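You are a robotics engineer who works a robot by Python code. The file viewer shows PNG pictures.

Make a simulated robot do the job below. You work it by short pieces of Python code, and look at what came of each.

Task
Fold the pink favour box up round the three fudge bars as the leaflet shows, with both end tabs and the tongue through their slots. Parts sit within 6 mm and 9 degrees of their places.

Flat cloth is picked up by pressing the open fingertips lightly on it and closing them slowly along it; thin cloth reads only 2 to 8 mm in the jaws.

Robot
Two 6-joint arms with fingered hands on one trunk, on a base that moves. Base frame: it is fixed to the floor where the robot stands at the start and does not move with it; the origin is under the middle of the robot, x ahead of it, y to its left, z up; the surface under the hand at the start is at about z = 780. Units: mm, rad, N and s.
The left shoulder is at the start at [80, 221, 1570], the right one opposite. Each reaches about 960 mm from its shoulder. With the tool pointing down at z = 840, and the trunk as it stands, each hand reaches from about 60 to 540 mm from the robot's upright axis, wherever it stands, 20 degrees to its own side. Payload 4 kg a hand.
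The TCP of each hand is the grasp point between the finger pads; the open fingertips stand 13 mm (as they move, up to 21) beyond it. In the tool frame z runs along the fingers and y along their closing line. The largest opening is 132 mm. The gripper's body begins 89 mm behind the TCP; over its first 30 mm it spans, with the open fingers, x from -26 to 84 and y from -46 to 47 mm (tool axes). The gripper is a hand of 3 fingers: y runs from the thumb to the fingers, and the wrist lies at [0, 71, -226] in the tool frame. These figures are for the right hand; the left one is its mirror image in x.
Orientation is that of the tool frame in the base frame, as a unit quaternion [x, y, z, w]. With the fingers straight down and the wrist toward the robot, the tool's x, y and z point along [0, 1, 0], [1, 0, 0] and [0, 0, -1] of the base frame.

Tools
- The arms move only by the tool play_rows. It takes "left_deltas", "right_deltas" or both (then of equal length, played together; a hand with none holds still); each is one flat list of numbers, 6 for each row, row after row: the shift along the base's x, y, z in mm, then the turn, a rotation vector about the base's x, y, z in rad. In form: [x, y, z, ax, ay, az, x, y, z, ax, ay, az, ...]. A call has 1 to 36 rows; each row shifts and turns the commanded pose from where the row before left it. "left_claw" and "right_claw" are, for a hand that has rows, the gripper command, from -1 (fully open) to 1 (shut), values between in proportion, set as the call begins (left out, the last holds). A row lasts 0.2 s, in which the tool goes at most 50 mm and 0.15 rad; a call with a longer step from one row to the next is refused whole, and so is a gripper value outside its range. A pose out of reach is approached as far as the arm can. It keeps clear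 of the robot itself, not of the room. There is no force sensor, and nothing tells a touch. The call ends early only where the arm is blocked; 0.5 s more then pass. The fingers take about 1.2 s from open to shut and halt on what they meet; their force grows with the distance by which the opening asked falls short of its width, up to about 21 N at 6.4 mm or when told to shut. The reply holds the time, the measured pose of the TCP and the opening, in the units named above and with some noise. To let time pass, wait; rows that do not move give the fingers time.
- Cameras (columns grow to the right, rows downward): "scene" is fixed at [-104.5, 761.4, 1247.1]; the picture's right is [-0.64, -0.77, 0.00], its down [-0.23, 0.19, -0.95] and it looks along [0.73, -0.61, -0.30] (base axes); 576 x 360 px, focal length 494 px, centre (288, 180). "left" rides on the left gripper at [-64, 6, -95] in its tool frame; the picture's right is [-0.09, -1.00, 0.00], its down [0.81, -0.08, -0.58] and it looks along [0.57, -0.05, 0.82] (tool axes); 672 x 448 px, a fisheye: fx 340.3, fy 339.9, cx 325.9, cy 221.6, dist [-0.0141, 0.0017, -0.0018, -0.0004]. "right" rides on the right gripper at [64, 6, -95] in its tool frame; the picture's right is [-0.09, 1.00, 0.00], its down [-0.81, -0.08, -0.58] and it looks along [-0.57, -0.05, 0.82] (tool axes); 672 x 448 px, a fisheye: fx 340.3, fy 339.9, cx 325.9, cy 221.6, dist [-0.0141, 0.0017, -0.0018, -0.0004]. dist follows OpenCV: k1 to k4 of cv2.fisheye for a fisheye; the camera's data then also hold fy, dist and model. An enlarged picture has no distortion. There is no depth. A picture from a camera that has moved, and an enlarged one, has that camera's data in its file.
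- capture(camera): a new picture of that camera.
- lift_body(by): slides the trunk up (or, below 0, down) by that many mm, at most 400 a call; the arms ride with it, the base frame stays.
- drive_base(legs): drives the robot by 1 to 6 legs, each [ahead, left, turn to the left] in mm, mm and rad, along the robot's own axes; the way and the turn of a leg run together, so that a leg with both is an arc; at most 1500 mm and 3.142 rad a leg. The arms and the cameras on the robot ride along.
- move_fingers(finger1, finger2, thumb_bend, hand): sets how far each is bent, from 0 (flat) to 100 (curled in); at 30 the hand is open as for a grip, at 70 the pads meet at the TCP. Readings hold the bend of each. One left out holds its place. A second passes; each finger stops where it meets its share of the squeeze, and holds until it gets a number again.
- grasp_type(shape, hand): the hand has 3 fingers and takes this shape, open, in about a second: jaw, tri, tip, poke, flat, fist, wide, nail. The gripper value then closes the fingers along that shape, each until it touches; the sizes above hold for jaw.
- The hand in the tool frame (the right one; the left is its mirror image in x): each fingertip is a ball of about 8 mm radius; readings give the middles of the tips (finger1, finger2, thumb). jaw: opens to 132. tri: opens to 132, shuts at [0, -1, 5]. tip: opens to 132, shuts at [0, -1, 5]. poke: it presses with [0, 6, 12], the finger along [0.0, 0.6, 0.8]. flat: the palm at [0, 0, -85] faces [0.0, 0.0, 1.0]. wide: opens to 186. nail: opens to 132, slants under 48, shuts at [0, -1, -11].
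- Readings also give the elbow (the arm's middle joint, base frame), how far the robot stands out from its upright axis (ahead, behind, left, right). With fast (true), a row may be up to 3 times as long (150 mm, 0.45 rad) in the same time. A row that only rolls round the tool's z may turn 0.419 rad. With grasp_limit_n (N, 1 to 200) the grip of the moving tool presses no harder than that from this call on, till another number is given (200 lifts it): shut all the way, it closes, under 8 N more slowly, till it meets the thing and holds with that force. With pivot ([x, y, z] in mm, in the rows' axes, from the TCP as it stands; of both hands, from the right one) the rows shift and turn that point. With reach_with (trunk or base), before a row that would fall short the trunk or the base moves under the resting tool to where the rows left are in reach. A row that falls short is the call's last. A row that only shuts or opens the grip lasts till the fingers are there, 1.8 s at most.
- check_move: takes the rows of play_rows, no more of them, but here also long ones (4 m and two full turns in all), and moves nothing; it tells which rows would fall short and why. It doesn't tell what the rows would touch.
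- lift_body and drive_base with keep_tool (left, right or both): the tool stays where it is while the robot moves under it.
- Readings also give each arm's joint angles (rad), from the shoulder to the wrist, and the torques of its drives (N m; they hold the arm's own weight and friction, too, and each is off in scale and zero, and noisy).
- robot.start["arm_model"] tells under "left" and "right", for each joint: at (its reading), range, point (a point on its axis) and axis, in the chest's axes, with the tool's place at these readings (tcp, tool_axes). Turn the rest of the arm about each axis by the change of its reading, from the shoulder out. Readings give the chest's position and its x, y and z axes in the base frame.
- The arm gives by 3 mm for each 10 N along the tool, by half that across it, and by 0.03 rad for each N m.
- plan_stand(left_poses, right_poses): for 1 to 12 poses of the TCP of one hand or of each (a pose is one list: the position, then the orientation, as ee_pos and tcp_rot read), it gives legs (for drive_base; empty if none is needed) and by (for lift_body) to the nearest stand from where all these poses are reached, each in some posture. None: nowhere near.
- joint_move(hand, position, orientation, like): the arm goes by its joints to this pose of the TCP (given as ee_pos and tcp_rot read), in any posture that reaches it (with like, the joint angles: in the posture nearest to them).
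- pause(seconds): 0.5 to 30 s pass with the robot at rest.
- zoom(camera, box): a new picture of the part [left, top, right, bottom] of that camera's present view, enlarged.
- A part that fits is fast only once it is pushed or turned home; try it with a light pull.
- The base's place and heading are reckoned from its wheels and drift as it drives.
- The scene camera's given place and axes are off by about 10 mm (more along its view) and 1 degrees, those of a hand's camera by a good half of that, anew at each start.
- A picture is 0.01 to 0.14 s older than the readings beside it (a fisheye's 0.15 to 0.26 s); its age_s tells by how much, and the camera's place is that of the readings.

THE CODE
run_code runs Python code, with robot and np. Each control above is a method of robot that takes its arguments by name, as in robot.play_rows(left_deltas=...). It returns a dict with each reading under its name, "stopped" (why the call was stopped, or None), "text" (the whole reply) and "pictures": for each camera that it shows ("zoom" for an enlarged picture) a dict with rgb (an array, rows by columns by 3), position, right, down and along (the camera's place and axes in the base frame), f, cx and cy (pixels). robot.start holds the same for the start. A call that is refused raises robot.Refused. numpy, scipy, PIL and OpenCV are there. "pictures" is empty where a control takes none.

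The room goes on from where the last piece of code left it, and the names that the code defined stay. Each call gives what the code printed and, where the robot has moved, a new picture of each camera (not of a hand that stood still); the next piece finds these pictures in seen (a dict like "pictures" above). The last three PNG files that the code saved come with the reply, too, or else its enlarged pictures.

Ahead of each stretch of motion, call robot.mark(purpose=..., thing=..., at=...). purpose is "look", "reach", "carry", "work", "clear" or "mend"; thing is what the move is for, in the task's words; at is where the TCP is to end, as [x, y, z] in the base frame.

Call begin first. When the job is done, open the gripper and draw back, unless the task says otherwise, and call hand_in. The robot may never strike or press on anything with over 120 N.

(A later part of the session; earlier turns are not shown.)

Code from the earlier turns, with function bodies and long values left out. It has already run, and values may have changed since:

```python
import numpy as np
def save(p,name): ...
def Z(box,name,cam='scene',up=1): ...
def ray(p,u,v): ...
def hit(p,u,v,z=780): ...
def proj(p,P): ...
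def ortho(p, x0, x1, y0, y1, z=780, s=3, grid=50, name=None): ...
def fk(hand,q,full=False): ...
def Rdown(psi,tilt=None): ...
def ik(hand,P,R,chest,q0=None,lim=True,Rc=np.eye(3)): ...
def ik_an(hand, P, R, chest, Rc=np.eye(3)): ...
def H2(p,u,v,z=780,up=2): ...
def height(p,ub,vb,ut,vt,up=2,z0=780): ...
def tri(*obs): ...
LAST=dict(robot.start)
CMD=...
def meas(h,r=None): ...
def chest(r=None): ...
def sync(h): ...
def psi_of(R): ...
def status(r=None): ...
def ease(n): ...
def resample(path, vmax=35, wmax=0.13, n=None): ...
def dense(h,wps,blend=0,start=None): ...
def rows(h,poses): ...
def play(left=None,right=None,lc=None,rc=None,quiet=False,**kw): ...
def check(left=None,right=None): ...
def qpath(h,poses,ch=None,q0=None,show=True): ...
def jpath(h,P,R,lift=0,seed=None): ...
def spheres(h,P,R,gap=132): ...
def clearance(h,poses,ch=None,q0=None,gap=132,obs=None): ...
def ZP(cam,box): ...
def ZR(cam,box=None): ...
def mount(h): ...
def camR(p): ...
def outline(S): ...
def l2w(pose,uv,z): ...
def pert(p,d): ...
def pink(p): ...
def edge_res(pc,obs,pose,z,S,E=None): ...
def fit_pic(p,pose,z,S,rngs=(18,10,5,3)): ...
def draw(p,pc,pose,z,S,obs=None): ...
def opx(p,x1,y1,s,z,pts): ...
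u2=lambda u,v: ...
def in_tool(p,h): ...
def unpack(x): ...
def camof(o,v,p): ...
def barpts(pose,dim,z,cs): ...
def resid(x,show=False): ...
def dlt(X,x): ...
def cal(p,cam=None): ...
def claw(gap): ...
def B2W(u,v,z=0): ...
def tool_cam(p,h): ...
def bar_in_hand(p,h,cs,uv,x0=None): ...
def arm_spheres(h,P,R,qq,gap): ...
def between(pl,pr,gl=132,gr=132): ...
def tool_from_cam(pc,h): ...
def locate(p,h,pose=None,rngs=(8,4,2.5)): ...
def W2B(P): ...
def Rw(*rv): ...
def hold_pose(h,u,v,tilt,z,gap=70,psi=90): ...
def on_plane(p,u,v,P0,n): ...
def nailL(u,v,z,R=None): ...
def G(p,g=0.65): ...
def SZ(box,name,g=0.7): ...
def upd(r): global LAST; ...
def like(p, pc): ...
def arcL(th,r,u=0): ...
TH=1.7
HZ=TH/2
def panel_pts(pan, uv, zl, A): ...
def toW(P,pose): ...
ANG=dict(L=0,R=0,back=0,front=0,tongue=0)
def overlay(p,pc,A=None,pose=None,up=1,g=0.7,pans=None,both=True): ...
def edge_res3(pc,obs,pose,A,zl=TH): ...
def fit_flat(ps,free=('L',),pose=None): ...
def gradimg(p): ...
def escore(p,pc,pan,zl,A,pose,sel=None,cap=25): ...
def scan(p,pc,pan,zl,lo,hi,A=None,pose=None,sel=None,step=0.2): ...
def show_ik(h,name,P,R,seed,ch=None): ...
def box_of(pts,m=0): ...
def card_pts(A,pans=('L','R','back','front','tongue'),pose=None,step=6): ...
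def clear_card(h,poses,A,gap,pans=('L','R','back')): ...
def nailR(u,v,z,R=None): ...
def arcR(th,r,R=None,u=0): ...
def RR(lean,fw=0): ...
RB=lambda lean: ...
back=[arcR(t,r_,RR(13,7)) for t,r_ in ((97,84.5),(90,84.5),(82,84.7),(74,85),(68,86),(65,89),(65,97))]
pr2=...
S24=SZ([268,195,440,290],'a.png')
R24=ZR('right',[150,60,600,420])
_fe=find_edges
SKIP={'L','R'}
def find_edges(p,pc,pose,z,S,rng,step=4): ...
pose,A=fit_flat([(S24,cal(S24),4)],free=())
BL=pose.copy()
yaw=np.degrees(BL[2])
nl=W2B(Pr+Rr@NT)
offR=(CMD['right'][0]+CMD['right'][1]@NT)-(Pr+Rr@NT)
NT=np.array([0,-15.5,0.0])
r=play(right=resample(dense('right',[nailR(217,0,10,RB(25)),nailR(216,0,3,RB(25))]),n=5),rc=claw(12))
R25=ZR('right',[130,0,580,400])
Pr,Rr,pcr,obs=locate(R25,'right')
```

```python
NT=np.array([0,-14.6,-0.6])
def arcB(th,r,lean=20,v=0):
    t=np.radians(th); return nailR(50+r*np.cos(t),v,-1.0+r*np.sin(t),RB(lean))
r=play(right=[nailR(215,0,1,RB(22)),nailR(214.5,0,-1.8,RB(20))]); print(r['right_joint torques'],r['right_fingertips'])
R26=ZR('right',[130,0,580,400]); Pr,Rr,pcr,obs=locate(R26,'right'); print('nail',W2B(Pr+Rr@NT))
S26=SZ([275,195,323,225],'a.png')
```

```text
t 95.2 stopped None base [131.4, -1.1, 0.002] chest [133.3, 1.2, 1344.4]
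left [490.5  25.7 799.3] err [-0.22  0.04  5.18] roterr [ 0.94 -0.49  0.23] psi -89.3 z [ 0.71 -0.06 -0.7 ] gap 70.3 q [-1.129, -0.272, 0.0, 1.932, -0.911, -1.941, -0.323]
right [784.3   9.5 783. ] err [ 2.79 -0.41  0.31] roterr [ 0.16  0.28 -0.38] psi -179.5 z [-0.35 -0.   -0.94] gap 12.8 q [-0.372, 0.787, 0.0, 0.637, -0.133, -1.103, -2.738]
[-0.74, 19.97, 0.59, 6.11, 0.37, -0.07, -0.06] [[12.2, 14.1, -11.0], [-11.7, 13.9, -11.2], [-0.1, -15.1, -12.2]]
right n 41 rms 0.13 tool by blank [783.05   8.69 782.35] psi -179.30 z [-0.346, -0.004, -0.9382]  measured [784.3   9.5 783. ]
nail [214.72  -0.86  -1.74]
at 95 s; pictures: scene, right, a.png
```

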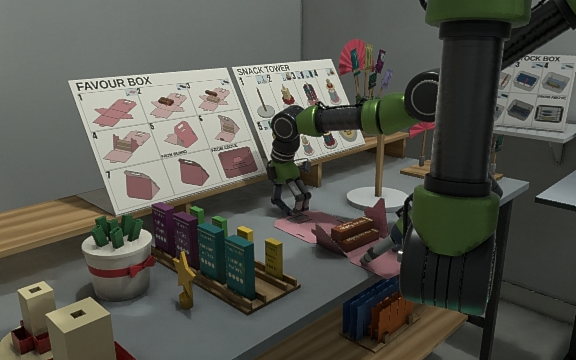

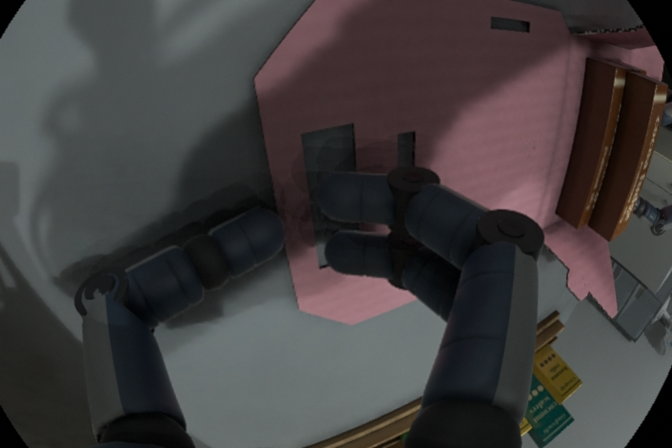

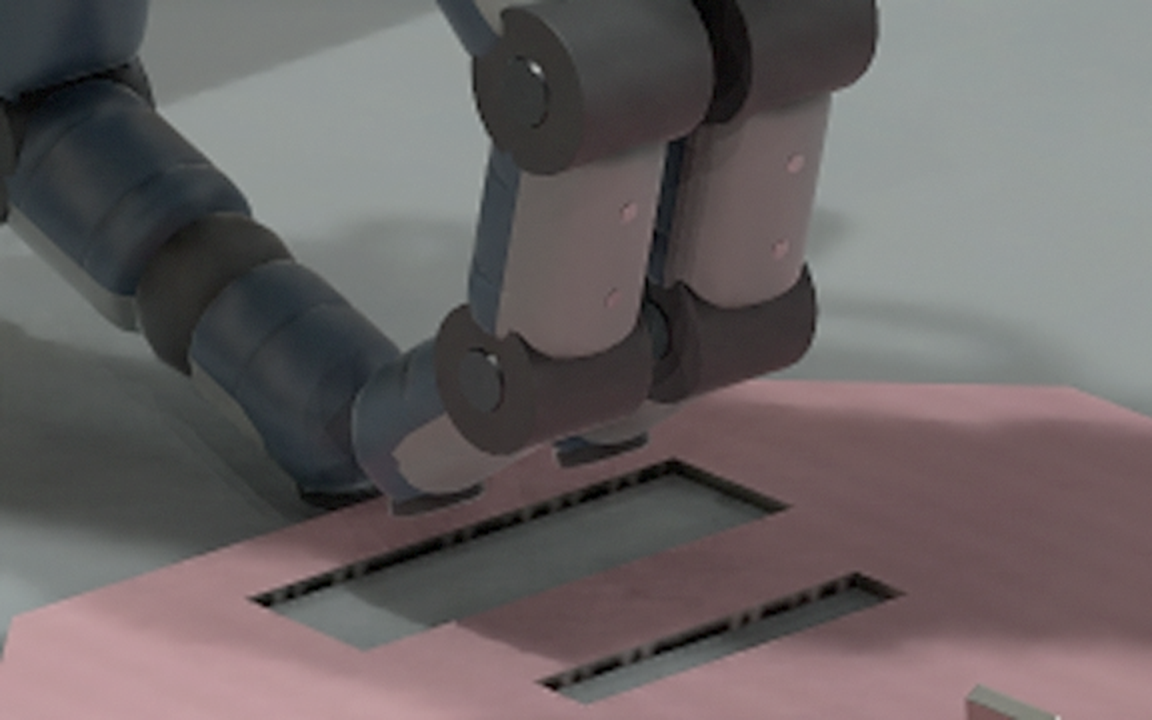

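```python
robot.mark(purpose='work',thing='back panel',at=list(arcB(15,155.8)[0]))
r=play(right=[nailR(u,0,-2.3,RB(20)) for u in (212,209,206.8,205.6)]+[arcB(t,155.7) for t in (0.6,2.5,5.5,9.5,13,15)]); print(r['right_joint torques'],r['right_fingertips'],r['left_joint torques'])
S27=SZ([268,180,400,262],'a.png'); R27=ZR('right',[210,150,370,310]); save(G(R27),'b.png')
```

```text
t 97.9 stopped None base [131.4, -1.1, 0.002] chest [134.6, 0.7, 1345.1]
left [490.3  25.7 799. ] err [-0.42  0.04  4.88] roterr [ 1.11 -0.38  0.42] psi -89.1 z [ 0.71 -0.05 -0.71] gap 70.3 q [-1.133, -0.272, 0.0, 1.932, -0.911, -1.946, -0.321]
right [773.    8.7 826.1] err [ 5.6  -1.    2.31] roterr [ 0.26 -0.13 -0.31] psi -179.4 z [-0.34  0.   -0.94] gap 12.9 q [-0.379, 0.696, 0.0, 0.934, -0.127, -1.3, -2.756]
[-3.12, 15.5, 0.68, 4.19, 1.53, -1.95, 0.0] [[12.2, 14.1, -11.0], [-11.7, 13.9, -11.2], [-0.3, -14.6, -12.9]] [0.83, 1.98, 0.13, 3.24, 1.19, 0.41, -0.49]
at 98 s; pictures: scene, right, a.png, b.png
```

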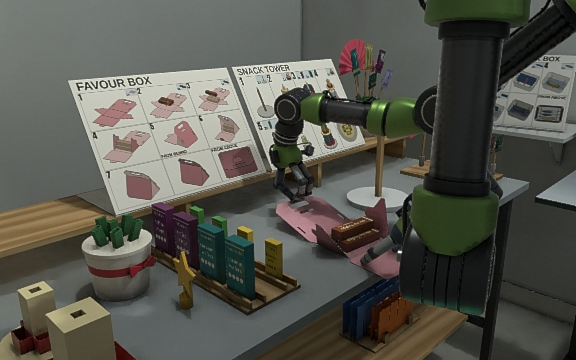

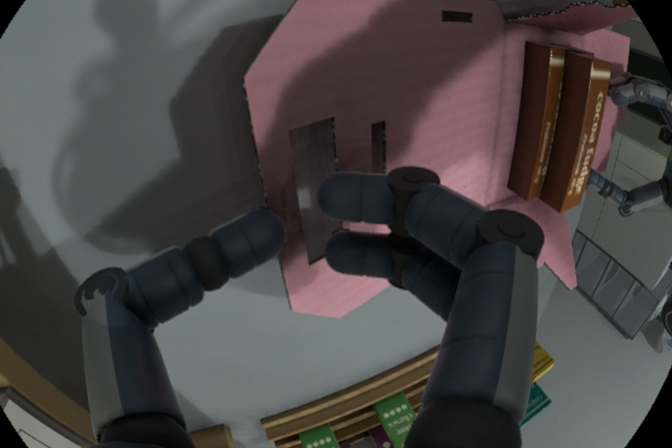

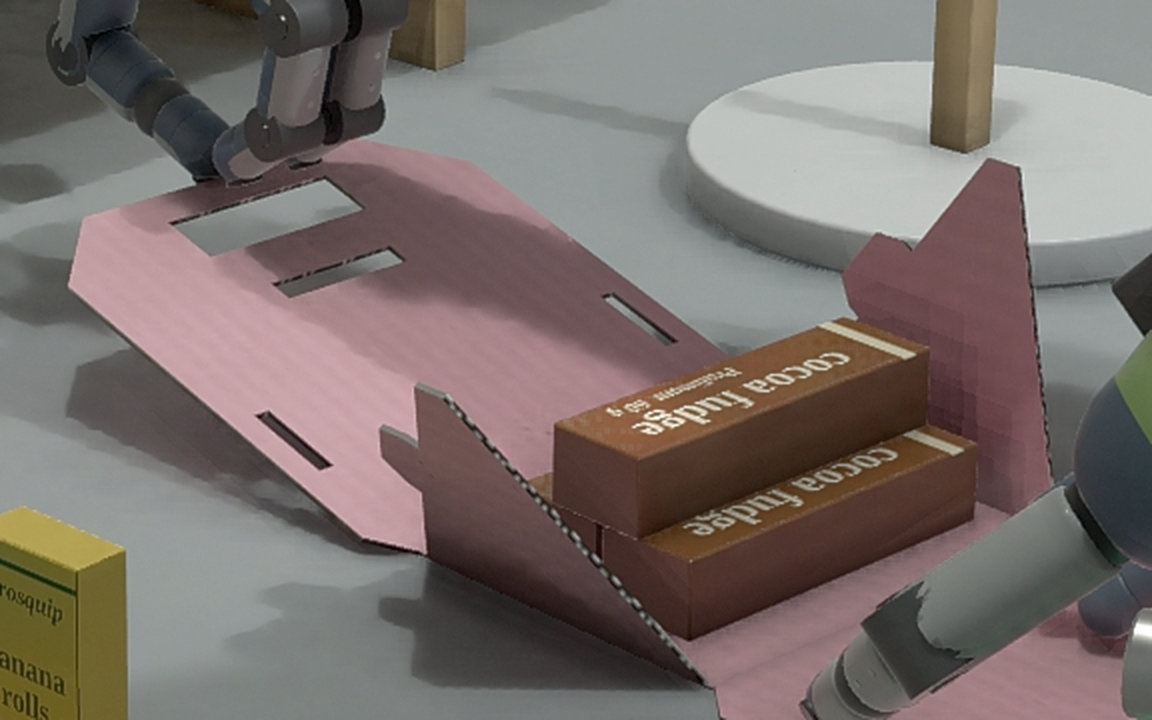

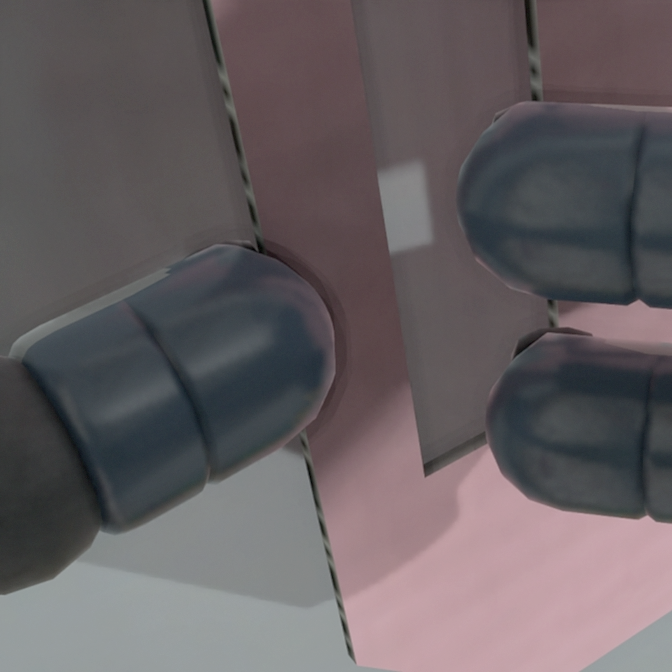

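```python
ths=np.array([18,24,32,41,50,59,68,76,82,86,88]); pr=[arcB(t,np.interp(t,[15,45,88],[156.2,156.8,157]),np.interp(t,[15,88],[20,12])) for t in ths]
q=qpath('right',pr); between([tuple(CMD['left'])],pr,70,15)
assert q[:,6].max()<0.5 and q[:,4].min()>-1.99
robot.mark(purpose='work',thing='back panel',at=list(pr[-1][0]))
r=play(right=pr); print(r['right_joint torques'],r['right_fingertips'],r['left_joint torques'])
S28=SZ([285,165,435,285],'a.png'); R28=ZR('right',[150,0,550,400]); save(G(R28),'b.png'); ANG['back']=scan(S28,cal(S28),'back',TH,78,98)
```

```text
right qmin [-0.53  0.32  0.97 -0.24 -1.77 -2.76] qmax [-0.39  0.68  1.89 -0.13 -1.32 -2.73] maxerr 0.0 last [-0.53  0.32  1.89 -0.24 -1.77 -2.73  0.  ]
   between arms [80, 71, 60, 48, 37, 26, 17, 11, 9, 8, 8]
t 100.7 stopped None base [131.4, -1.0, 0.002] chest [131.2, 0.1, 1343.2]
left [490.2  25.7 799. ] err [-0.52  0.04  4.88] roterr [ 0.79 -0.38  0.29] psi -89.2 z [ 0.71 -0.06 -0.71] gap 70.2 q [-1.129, -0.271, 0.0, 1.93, -0.911, -1.941, -0.325]
right [624.9   6.4 938.1] err [ 2.88 -1.16 -0.31] roterr [ 0.08 -0.15 -0.12] psi -179.3 z [-0.21 -0.   -0.98] gap 12.3 q [-0.527, 0.318, 0.0, 1.894, -0.239, -1.77, -2.726]
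[-0.26, 13.5, 0.55, 6.01, 0.24, 0.03, -0.14] [[12.2, 14.1, -11.0], [-11.7, 13.9, -11.2], [0.1, -16.2, -9.9]] [-0.3, 1.76, 0.06, 4.66, 1.09, 0.31, -0.58]
back zl 1.7 [(89.2, 18.8), (89.8, 18.1), (93.0, 5.6)]
at 101 s; pictures: scene, right, a.png, b.png
```

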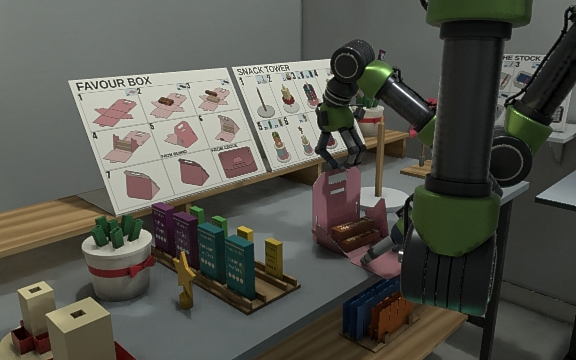

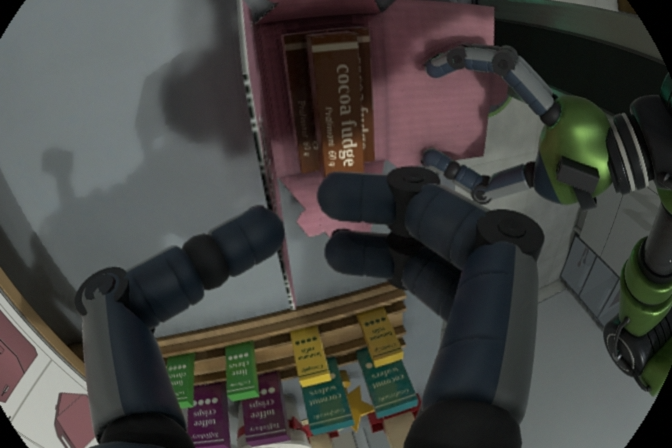

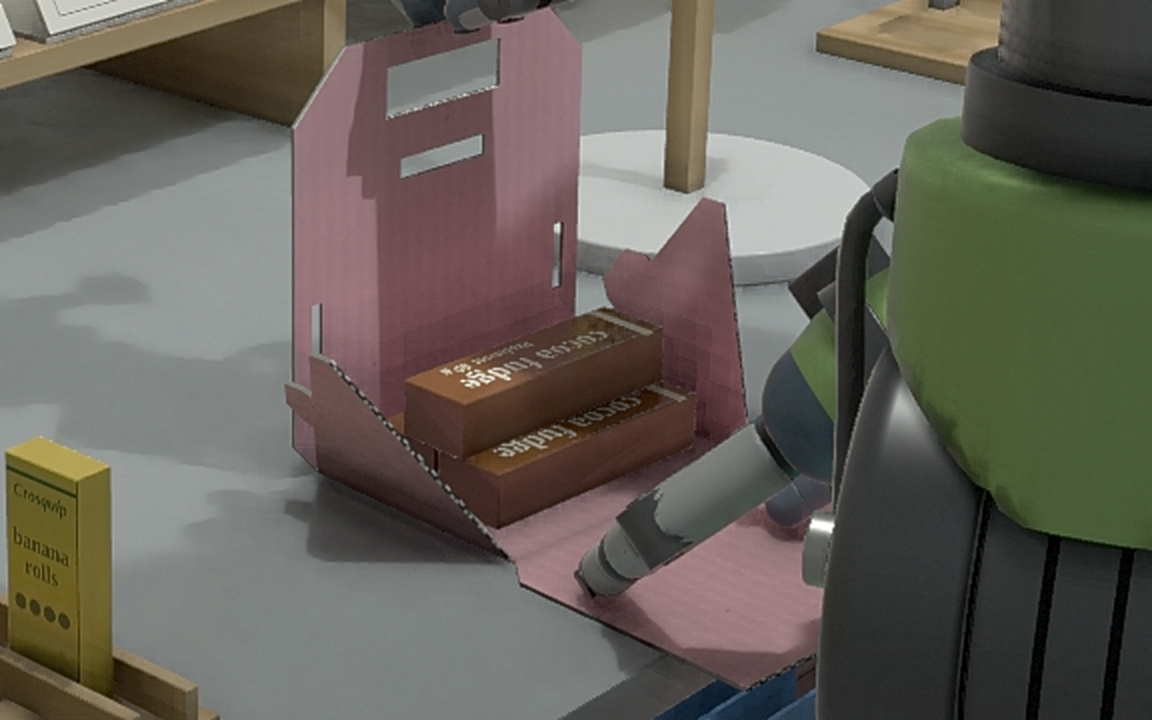

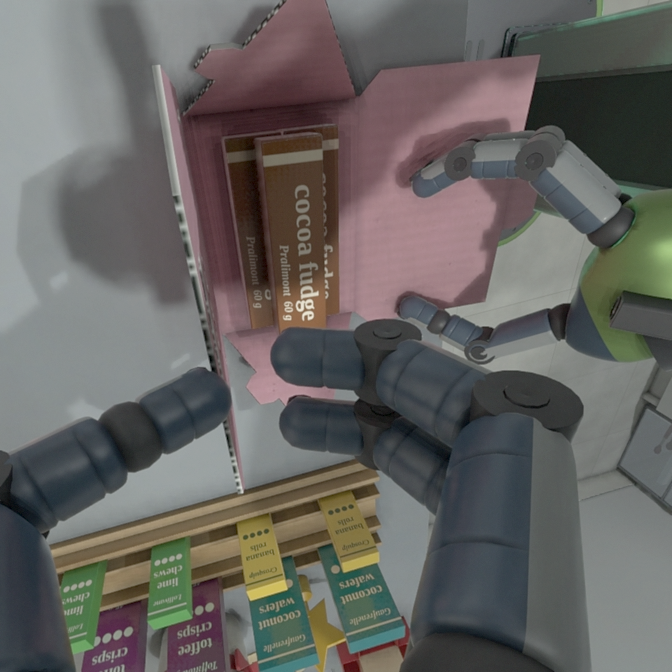

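```python
Pm,Rm=meas('left'); qS=cal(S28)
p=ZR('right',[490,60,672,260]); save(G(p),'a.png'); p28=p
p2=SZ([360,185,440,270],'b.png')
print(LAST['right_elbow'],LAST['left_elbow'])
def flapL(u,z,T,v=0): return (B2W(u,v,z),Rw(0,0,yaw)@Rw(0,-T,0)@Rdown(-90))
def between2(a,b,ch,gl=132,gr=12):
    ql,el=ik('left',*a,ch,np.array(LAST['left_joint angles'])); qr,er=ik('right',*b,ch,np.array(LAST['right_joint angles']))
    def sp(h,P,R,q,g):
        pts=fk(h,q,True)[2]; e=pts[3]+ch; w=pts[5]+ch; C,r=spheres(h,P,R,g); return np.vstack([C,[e+(w-e)*t for t in np.linspace(0,1,8)]]),np.r_[r,62,55,45,40,40,42,48,58]
    A,ra=sp('left',*a,ql,gl); B,rb=sp('right',*b,qr,gr); D=np.linalg.norm(A[:,None]-B[None],axis=2)-ra[:,None]-rb[None]; i,j=np.unravel_index(D.argmin(),D.shape)
    print('  min %.0f'%D.min(),i,j,'hands only %.0f'%D[:21,:18].min(),'J6',round(ql[5],2),round(qr[5],2),'err',round(el,1),round(er,1))
for dz in (0,60,110):
    ch=chest()[0]+[0,0,dz]; print(dz)
    between2(tuple(CMD['left']),tuple(CMD['right']),ch,70)
    between2(flapL(-60,32,48),tuple(CMD['right']),ch)
    between2(flapL(-12,30,50),tuple(CMD['right']),ch)
    between2(flapL(-12,55,62),tuple(CMD['right']),ch)
    between2(flapL(-12,55,62),arcB(117,157,0),ch); between2(flapL(-12,55,62),arcB(117,157,10),ch)
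```

```text
[344.2, -141.9, 1000.2] [182.5, 279.7, 971.8]
0
  min 1 20 22 hands only 146 J6 -1.91 -1.77 err 0.0 0.0
  min -35 20 22 hands only 120 J6 -1.95 -1.77 err 0.0 0.0
  min -22 20 23 hands only 81 J6 -1.83 -1.77 err 0.0 0.0
  min -19 20 22 hands only 86 J6 -1.82 -1.77 err 0.0 0.0
  min 11 18 1 hands only 11 J6 -1.82 -1.63 err 0.0 0.0
  min 2 20 24 hands only 17 J6 -1.82 -1.78 err 0.0 0.0
60
  min 35 20 22 hands only 146 J6 -1.8 -1.61 err 0.0 0.0
  min 8 20 22 hands only 120 J6 -1.86 -1.61 err 0.0 0.0
  min 23 20 23 hands only 81 J6 -1.74 -1.61 err 0.0 0.0
  min 29 20 22 hands only 86 J6 -1.75 -1.61 err 0.0 0.0
  min 11 18 1 hands only 11 J6 -1.75 -1.46 err 0.0 0.0
  min 17 18 1 hands only 17 J6 -1.75 -1.61 err 0.0 0.0
110
  min 69 20 23 hands only 146 J6 -1.7 -1.48 err 0.0 0.0
  min 47 20 23 hands only 120 J6 -1.77 -1.48 err 0.0 0.0
  min 61 20 23 hands only 81 J6 -1.66 -1.48 err 0.0 0.0
  min 69 20 23 hands only 86 J6 -1.69 -1.48 err 0.0 0.0
  min 11 18 1 hands only 11 J6 -1.69 -1.33 err 0.0 0.0
  min 17 18 1 hands only 17 J6 -1.69 -1.47 err 0.0 0.0
at 101 s; pictures: a.png, b.png
```

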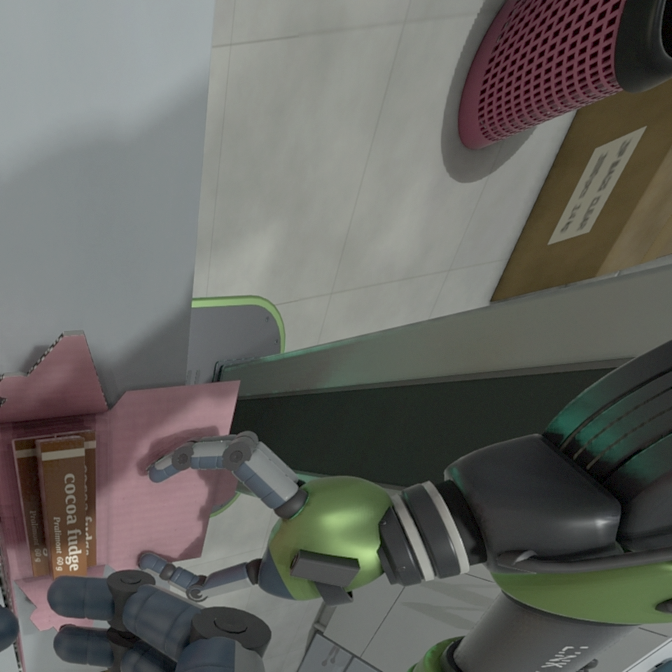

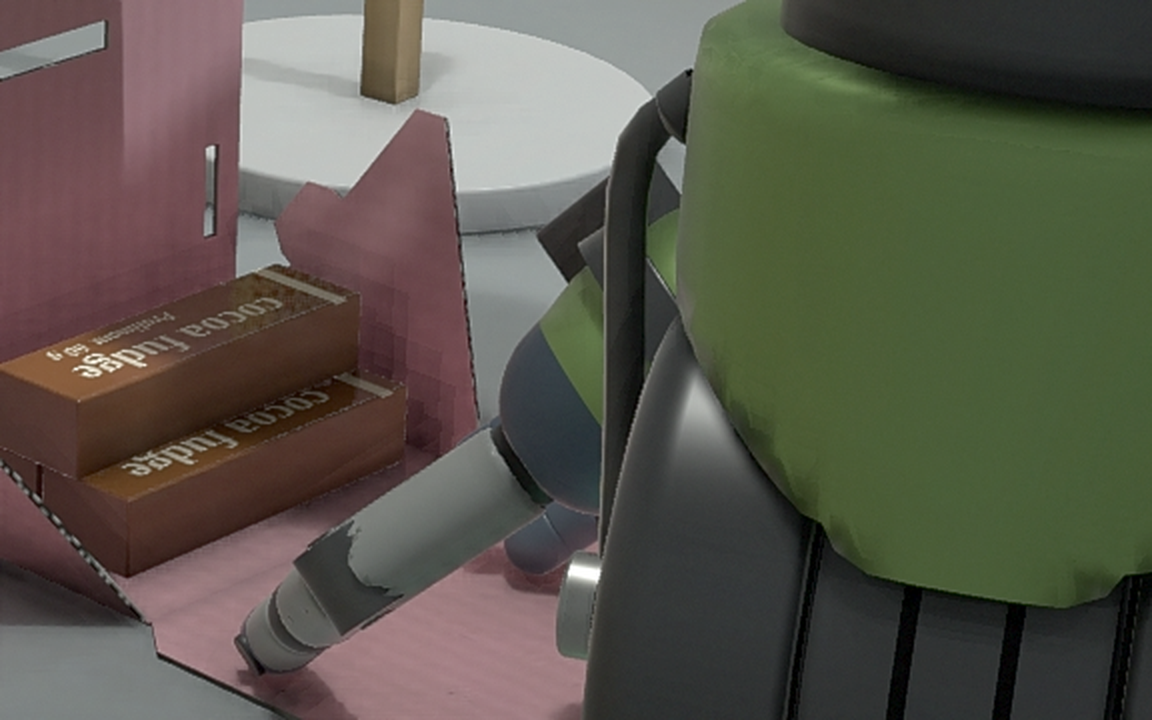

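```python
for uvR in ((294,573),(300,551)):
    X,e=tri((cal(p28),*uvR),(cal(p2),*u2(537,237))); print(Rm.T@(X-Pm),e)
robot.mark(purpose='work',thing='back panel',at=list(arcB(88,155,12)[0]))
play(right=[arcB(88,155,12)],quiet=True)
r=upd(robot.lift_body(by=110,keep_tool='both')); status(); print(r['right_joint torques'],r['right_fingertips'],r['left_joint torques'])
S29=SZ([285,165,435,285],'a.png'); ANG['back']=scan(S29,cal(S29),'back',TH,50,98)
```

```text
[  39.33   -5.52 -104.95] [1.0, 1.0]
[ 39.7    6.9  -98.97] [5.5, 5.5]
t 103.5 stopped None base [131.4, -1.1, 0.002] chest [132.5, -0.0, 1453.4]
left [490.7  26.2 800.2] err [-0.02  0.54  6.08] roterr [ 1.09 -0.39  0.16] psi -89.3 z [ 0.71 -0.06 -0.71] gap 70.2 q [-1.131, -0.218, 0.0, 1.562, -0.846, -1.74, -0.073]
right [623.9   7.1 935. ] err [ 1.95 -0.46 -1.41] roterr [-0.09  0.18 -0.18] psi -179.4 z [-0.21 -0.   -0.98] gap 12.0 q [-0.525, 0.208, 0.0, 1.7, -0.236, -1.478, -2.656]
[0.26, 12.4, 0.29, 7.02, 0.1, -0.01, -0.11] [[12.2, 14.1, -11.0], [-11.7, 13.9, -11.2], [0.2, -15.1, -12.2]] [0.32, 2.85, 0.18, 2.6, 1.38, 0.67, -0.66]
back zl 1.7 [(90.6, 19.9), (97.0, 5.5), (86.0, 5.2)]
at 104 s; pictures: scene, a.png
```

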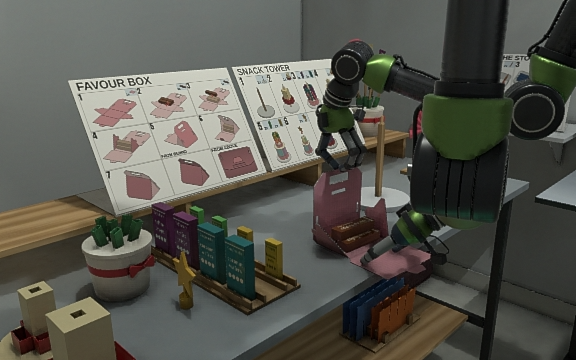

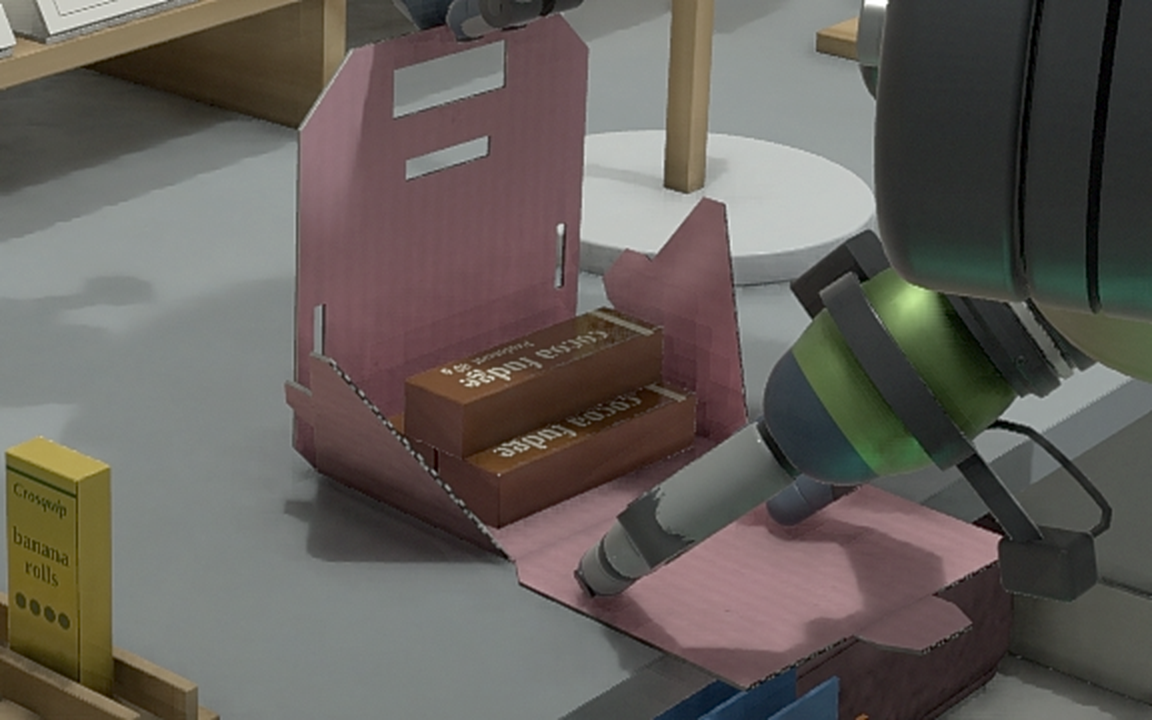

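```python
R29=ZR('right',[230,170,360,300]); save(G(R29),'b.png'); S29b=SZ([318,152,366,182],'a.png')
Pm,Rm=meas('right'); 
for nm,X in (('nail',NT),('thumb',[0,-15.1,-12.2]),('f1',[12.2,14.1,-11]),('f2',[-11.7,13.9,-11.2])): print(nm,W2B(Pm+Rm@np.array(X)+[-1.2,-0.5,-0.5]))
print(panel_pts('back',[[210.5,0]],0,ANG),panel_pts('back',[[210.5,0]],TH,ANG))
save(overlay(S29,cal(S29),ANG,up=2),'c.png')
```

```text
nail [ 54.84  -0.6  152.41]
thumb [ 57.78  -0.59 163.64]
f1 [ 28.94 -12.69 168.65]
f2 [ 29.26  11.21 168.76]
[[ 49.14   0.   161.38]] [[ 47.44   0.   161.36]]
at 104 s; pictures: b.png, a.png, c.png
```

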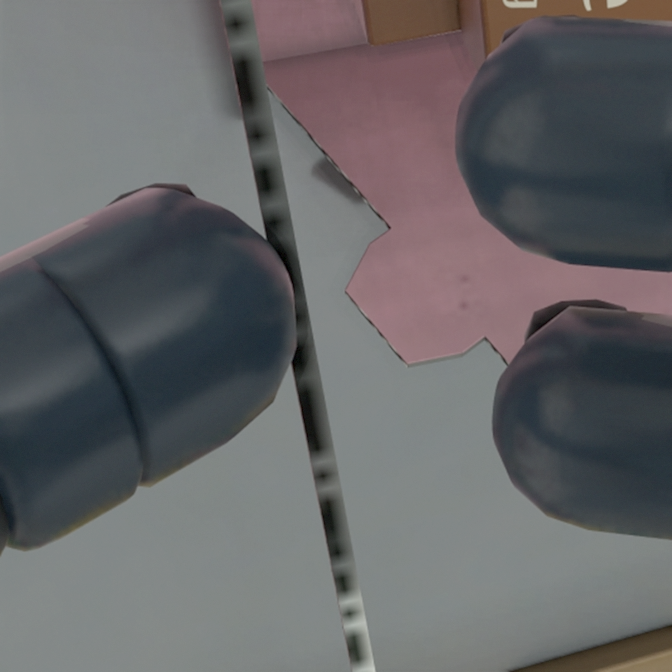

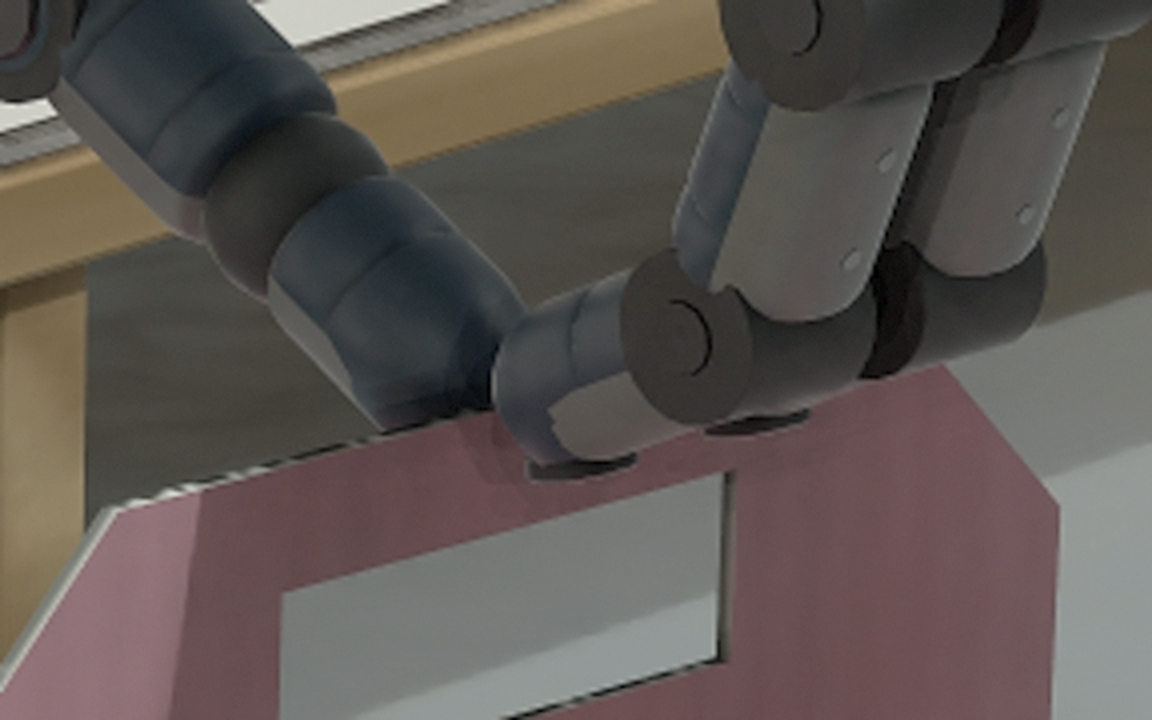

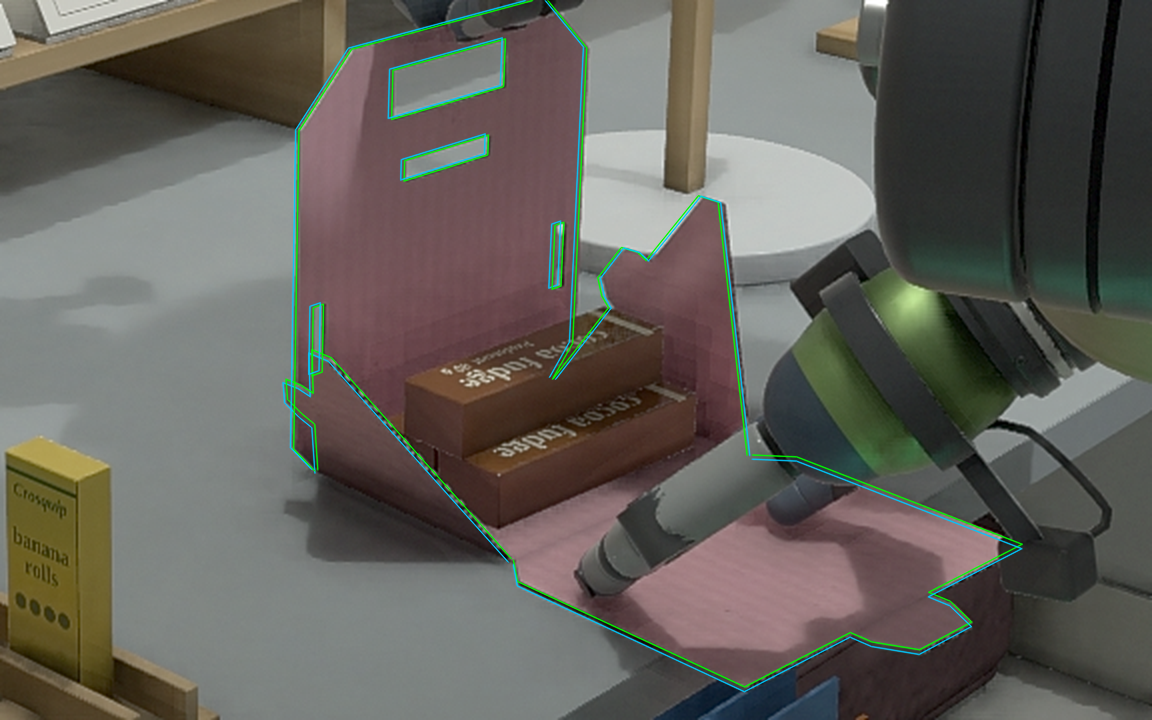

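```python
TT=np.array([0,-15.1,-12.2]); offR=np.array([-1.0,0.5,0.8])
def pushB(th,r,lean,v=0):
    t=np.radians(th); n=9.0+0.85
    R=RB(lean); return (B2W(50+r*np.cos(t)+n*np.sin(t),v,HZ+r*np.sin(t)-n*np.cos(t))-R@TT+offR,R)
print(pushB(90.6,162.8,12)[0],CMD['right'][0])
robot.mark(purpose='work',thing='back panel',at=list(pushB(82,153.5,12)[0]))
play(right=[pushB(90.5,159.5,12),pushB(89,155,12),pushB(85.5,153.5,12),pushB(82,153.5,12)],quiet=True)
robot.mark(purpose='clear',thing='front panel',at=list(B2W(-92,6,40)))
play(resample(dense('left',[CMD['left'][0]+[0,0,8],flapL(-92,40,47,6)]),n=4),quiet=True)
r=upd(robot.grasp_type(shape='wide',hand='left')); status(); print(r['left_fingertips'],r['left_bend'])
S30=SZ([285,165,445,290],'a.png'); ANG['back']=scan(S30,cal(S30),'back',TH,50,98)
SKIP={'L','R','back'}; pose,A=fit_flat([(S30,cal(S30),5)],free=()); print(BL[:2],yaw)
save(overlay(S30,cal(S30),ANG,up=2),'a.png')
```

```text
[622.09   7.66 935.35] [621.95   7.56 936.41]
t 106.9 stopped None base [131.4, -1.1, 0.002] chest [133.9, 0.5, 1452.9]
left [491.   12.8 820.6] err [0.83 1.6  1.  ] roterr [-0.08 -0.03 -0.38] psi -89.5 z [ 0.73  0.01 -0.68] gap 181.8 q [-1.19, -0.168, 0.0, 1.548, -0.911, -1.864, -0.11]
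right [647.4   6.4 921.8] err [ 2.34 -1.59 -1.29] roterr [ 0.07  0.02 -0.2 ] psi -179.3 z [-0.21 -0.   -0.98] gap 11.6 q [-0.503, 0.25, 0.0, 1.606, -0.227, -1.421, -2.667]
[[-12.4, 99.8, -11.0], [12.0, 101.5, -12.0], [0.2, -100.2, -12.7]] [5.0, 4.0, 27.0]
back zl 1.7 [(82.2, 17.1), (90.8, 5.1), (90.4, 5.1)]
pose [581.41   6.08] yaw 0.53 {} n 21 med 0.07
[582.25   6.55] 0.8444677921421837
at 107 s; pictures: scene, right, left, a.png
```

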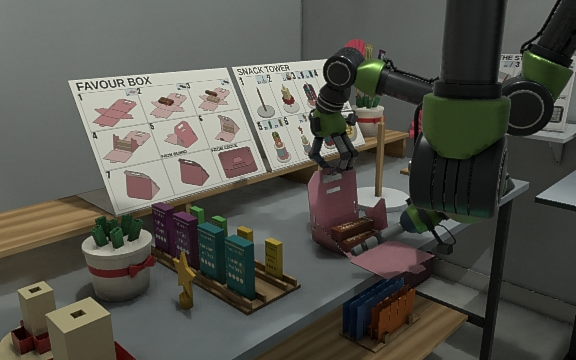

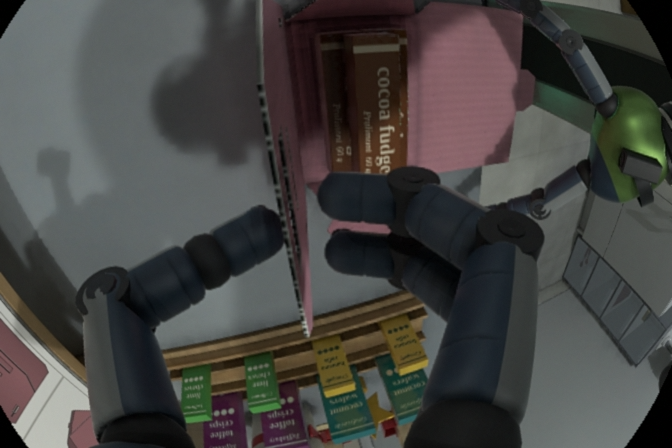

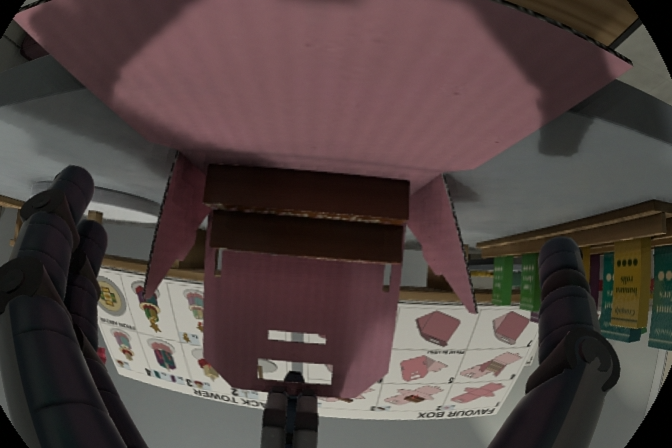

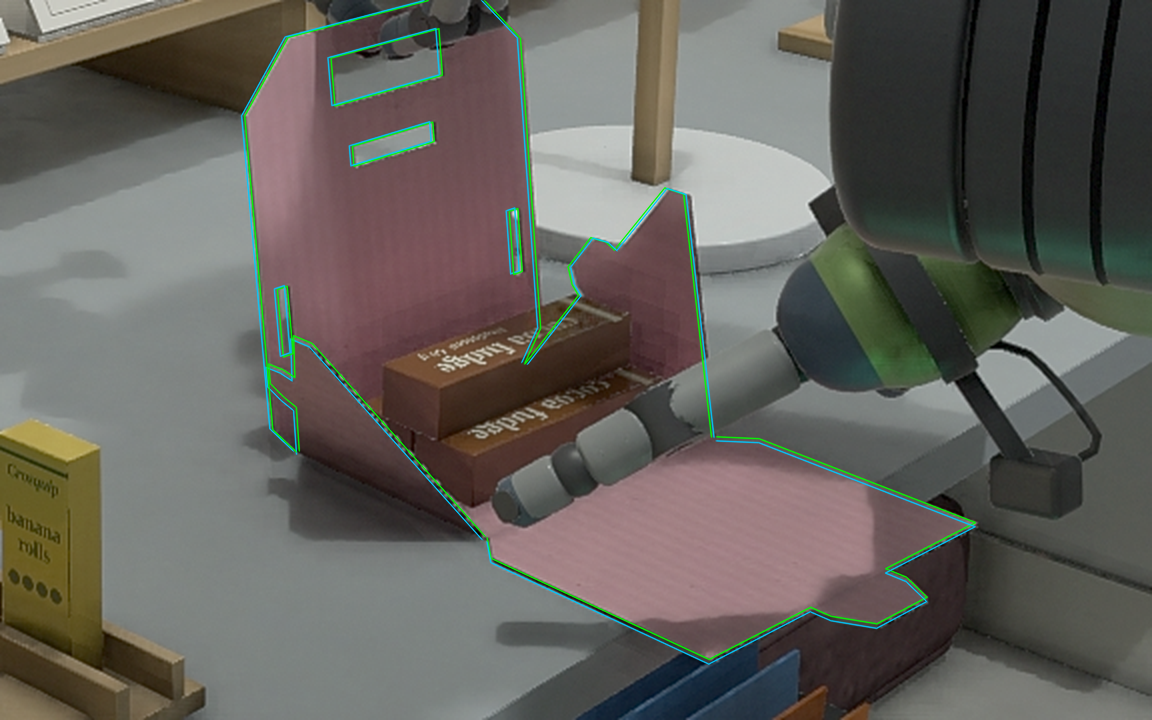

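```python
from scipy.optimize import minimize
def fit_art(views,free,pose_free=True,A0=None,pose0=None):
    # views: (p,pc,{panel:zl})
    A=dict(A0 or ANG); pose0=(BL if pose0 is None else pose0).copy()
    def un(x):
        for k,a in zip(free,x[3:]): A[k]=a
        return pose0+(np.array([x[0],x[1],np.radians(x[2]*0.5)]) if pose_free else 0)
    def f(x):
        ps=un(x); return -sum(escore(p,pc,pan,zl,A,ps) for p,pc,d in views for pan,zls in d.items() for zl in np.atleast_1d(zls))
    x=np.r_[0,0,0,[A[k] for k in free]]
    for it in range(2):
        s=minimize(f,x,method='Nelder-Mead',options=dict(initial_simplex=np.vstack([x,x+np.eye(len(x))*0.6]),xatol=0.03,fatol=0.02,maxfev=350)); x=s.x
    ps=un(x); print('pose',ps[:2],'yaw %.2f'%np.degrees(ps[2]),{k:round(float(A[k]),1) for k in free},'score %.1f'%-s.fun); return ps,dict(A)
import time; t0=time.time()
pose,A=fit_art([(S30,cal(S30),{'front':TH,'tongue':TH,'back':TH,'R':TH,'L':0})],['back','L','R']); print(time.time()-t0)
BL=pose; ANG=A; yaw=np.degrees(BL[2])
def face_pts(A,pans=('L','R','back'),step=4):
    from matplotlib.path import Path
    out=[]
    for pan in pans:
        if pan in 'LR':
            s=1 if pan=='L' else -1; uv=[(u,s*(65.3+r)) for r in np.arange(0,87.1,step) for u in np.linspace(-48.3+r/2,48.3-r/2,int((97-r)/step)+2)]
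        elif pan=='back': uv=[(u,v) for u in np.arange(50,211,step) for v in np.linspace(-1,1,30)*min(76.3,51+210.5-u)]
        elif pan=='front': uv=[(u,v) for u in np.arange(-159,-50,step) for v in np.linspace(-76.3,76.3,30)]
        else: uv=[(u,v) for u in np.arange(-181,-158,2) for v in np.linspace(-1,1,12)*min(21.6,14.4+(u+181)*0.54)]
        out.append(toW(panel_pts(pan,uv,HZ,A),BL))
    return np.vstack(out)
def face_pts(A,pans=('L','R','back'),step=4):
    out=[]
    for pan in pans:
        if pan in ('L','R'):
            s=1 if pan=='L' else -1; uv=[(u,s*(65.3+r)) for r in np.arange(0,87.1,step) for u in np.linspace(-48.3+r/2,48.3-r/2,int((97-r)/step)+2)]
        elif pan=='back': uv=[(u,v) for u in np.arange(50,211,step) for v in np.linspace(-1,1,30)*min(76.3,51+210.5-u)]
        elif pan=='front': uv=[(u,v) for u in np.arange(-159,-50,step) for v in np.linspace(-76.3,76.3,30)]
        else: uv=[(u,v) for u in np.arange(-181,-158,2) for v in np.linspace(-1,1,12)*min(21.6,14.4+(u+181)*0.54)]
        out.append(toW(panel_pts(pan,uv,HZ,A),BL))
    return np.vstack(out)
def finger_clear(P,R,tips,X):
    o=[]
    for t in np.array(tips,float):
        b=np.array([t[0],27*np.sign(t[1]),-88]); C=np.array([t+(b-t)*s for s in np.linspace(0,1,15)])@R.T+P; rr=np.linspace(8.5,11,15)
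        o.append(round(float((np.linalg.norm(C[:,None]-X[None],axis=2).min(1)-rr).min()-HZ),1))
    return o
offL=np.array([-0.6,-1.2,-0.6])
def tipsL(u,v,z,T,zt):
    R=Rw(0,0,yaw)@Rw(0,-T,0)@Rdown(-90); return (B2W(u,v,z)-R@np.array([0,0,zt])+offL,R)
tips=LAST['left_fingertips']; X=face_pts(ANG,('L','R'))
for u,v,z,T in [(-50,4,35,49),(-30,4,35,49),(-14,4,35,49),(-14,5,33,49),(-14,6,38,49)]:
    P,R=tipsL(u,v,z,T,-12); print((u,v,z,T),finger_clear(P-offL,R,tips,X),'cam corner z',W2B(P+R@[-84,0,-89]))
```

```text
pose [581.34   5.93] yaw 0.61 {'back': 81.9, 'L': 59.6, 'R': 67.9} score 88.0
6.485152006149292
(-50, 4, 35, 49) [20.8, 13.1, 19.6] cam corner z [-163.83    2.81   21.52]
(-30, 4, 35, 49) [6.0, -1.2, 4.5] cam corner z [-143.83    2.81   21.52]
(-14, 4, 35, 49) [-5.8, -7.5, -5.9] cam corner z [-127.83    2.81   21.52]
(-14, 5, 33, 49) [-6.3, -8.5, -6.9] cam corner z [-127.83    3.81   19.52]
(-14, 6, 38, 49) [-5.4, -7.2, -5.5] cam corner z [-127.83    4.81   24.52]
at 107 s; pictures: none, as the robot has not moved
```

```python
Pm,Rm=meas('left'); q=cal(S30)
TJ=[Rm.T@(on_plane(q,*u2(*uv),Pm,Rm[:,0])-Pm) for uv in [(515,502),(570,467),(665,420),(797,355)]]; print(np.array(TJ))
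R30=ZR('right',[440,0,672,230]); save(G(R30),'a.png')
```

```text
[[ -0.   -86.67   3.24]
 [  0.   -83.43 -25.25]
 [  0.   -49.81 -41.57]
 [ -0.    -1.35 -64.03]]
at 107 s; pictures: a.png
```

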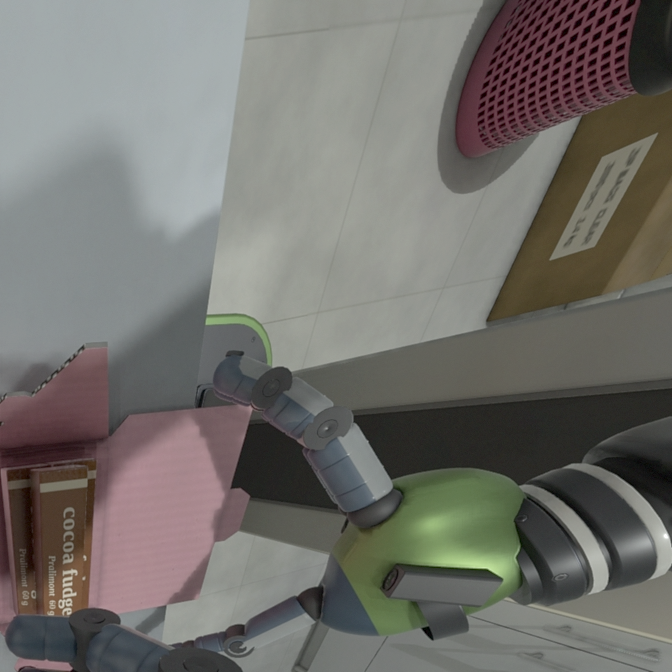

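```python
q=cal(R30)
for nm,uv,xx in [('f tip',(232,376),12),('f knuckle',(271,386),22),('f mid',(329,426),23),('f base',(372,505),12),('t base',(312,603),0),('t joint',(238,645),11),('bracket',(390,580),39),('bracket back',(500,583),39)]:
    print(nm,Rm.T@(on_plane(q,*uv,Pm+Rm@[xx,0,0],Rm[:,0])-Pm))
print('thumb by left cam'); L30=ZR('left',[480,220,672,448]); save(G(L30),'a.png'); L30b=ZR('left',[0,150,192,448]); save(G(L30b),'b.png')
```

```text
f tip [ 12.    92.75 -10.82]
f knuckle [ 22.    85.79 -29.29]
f mid [ 23.    67.41 -57.81]
f base [ 12.   31.  -90.4]
t base [ -0.   -30.65 -90.07]
t joint [ 11.   -65.73 -58.6 ]
bracket [  39.      1.44 -103.97]
bracket back [  39.      4.19 -137.47]
thumb by left cam
at 107 s; pictures: a.png, b.png
```

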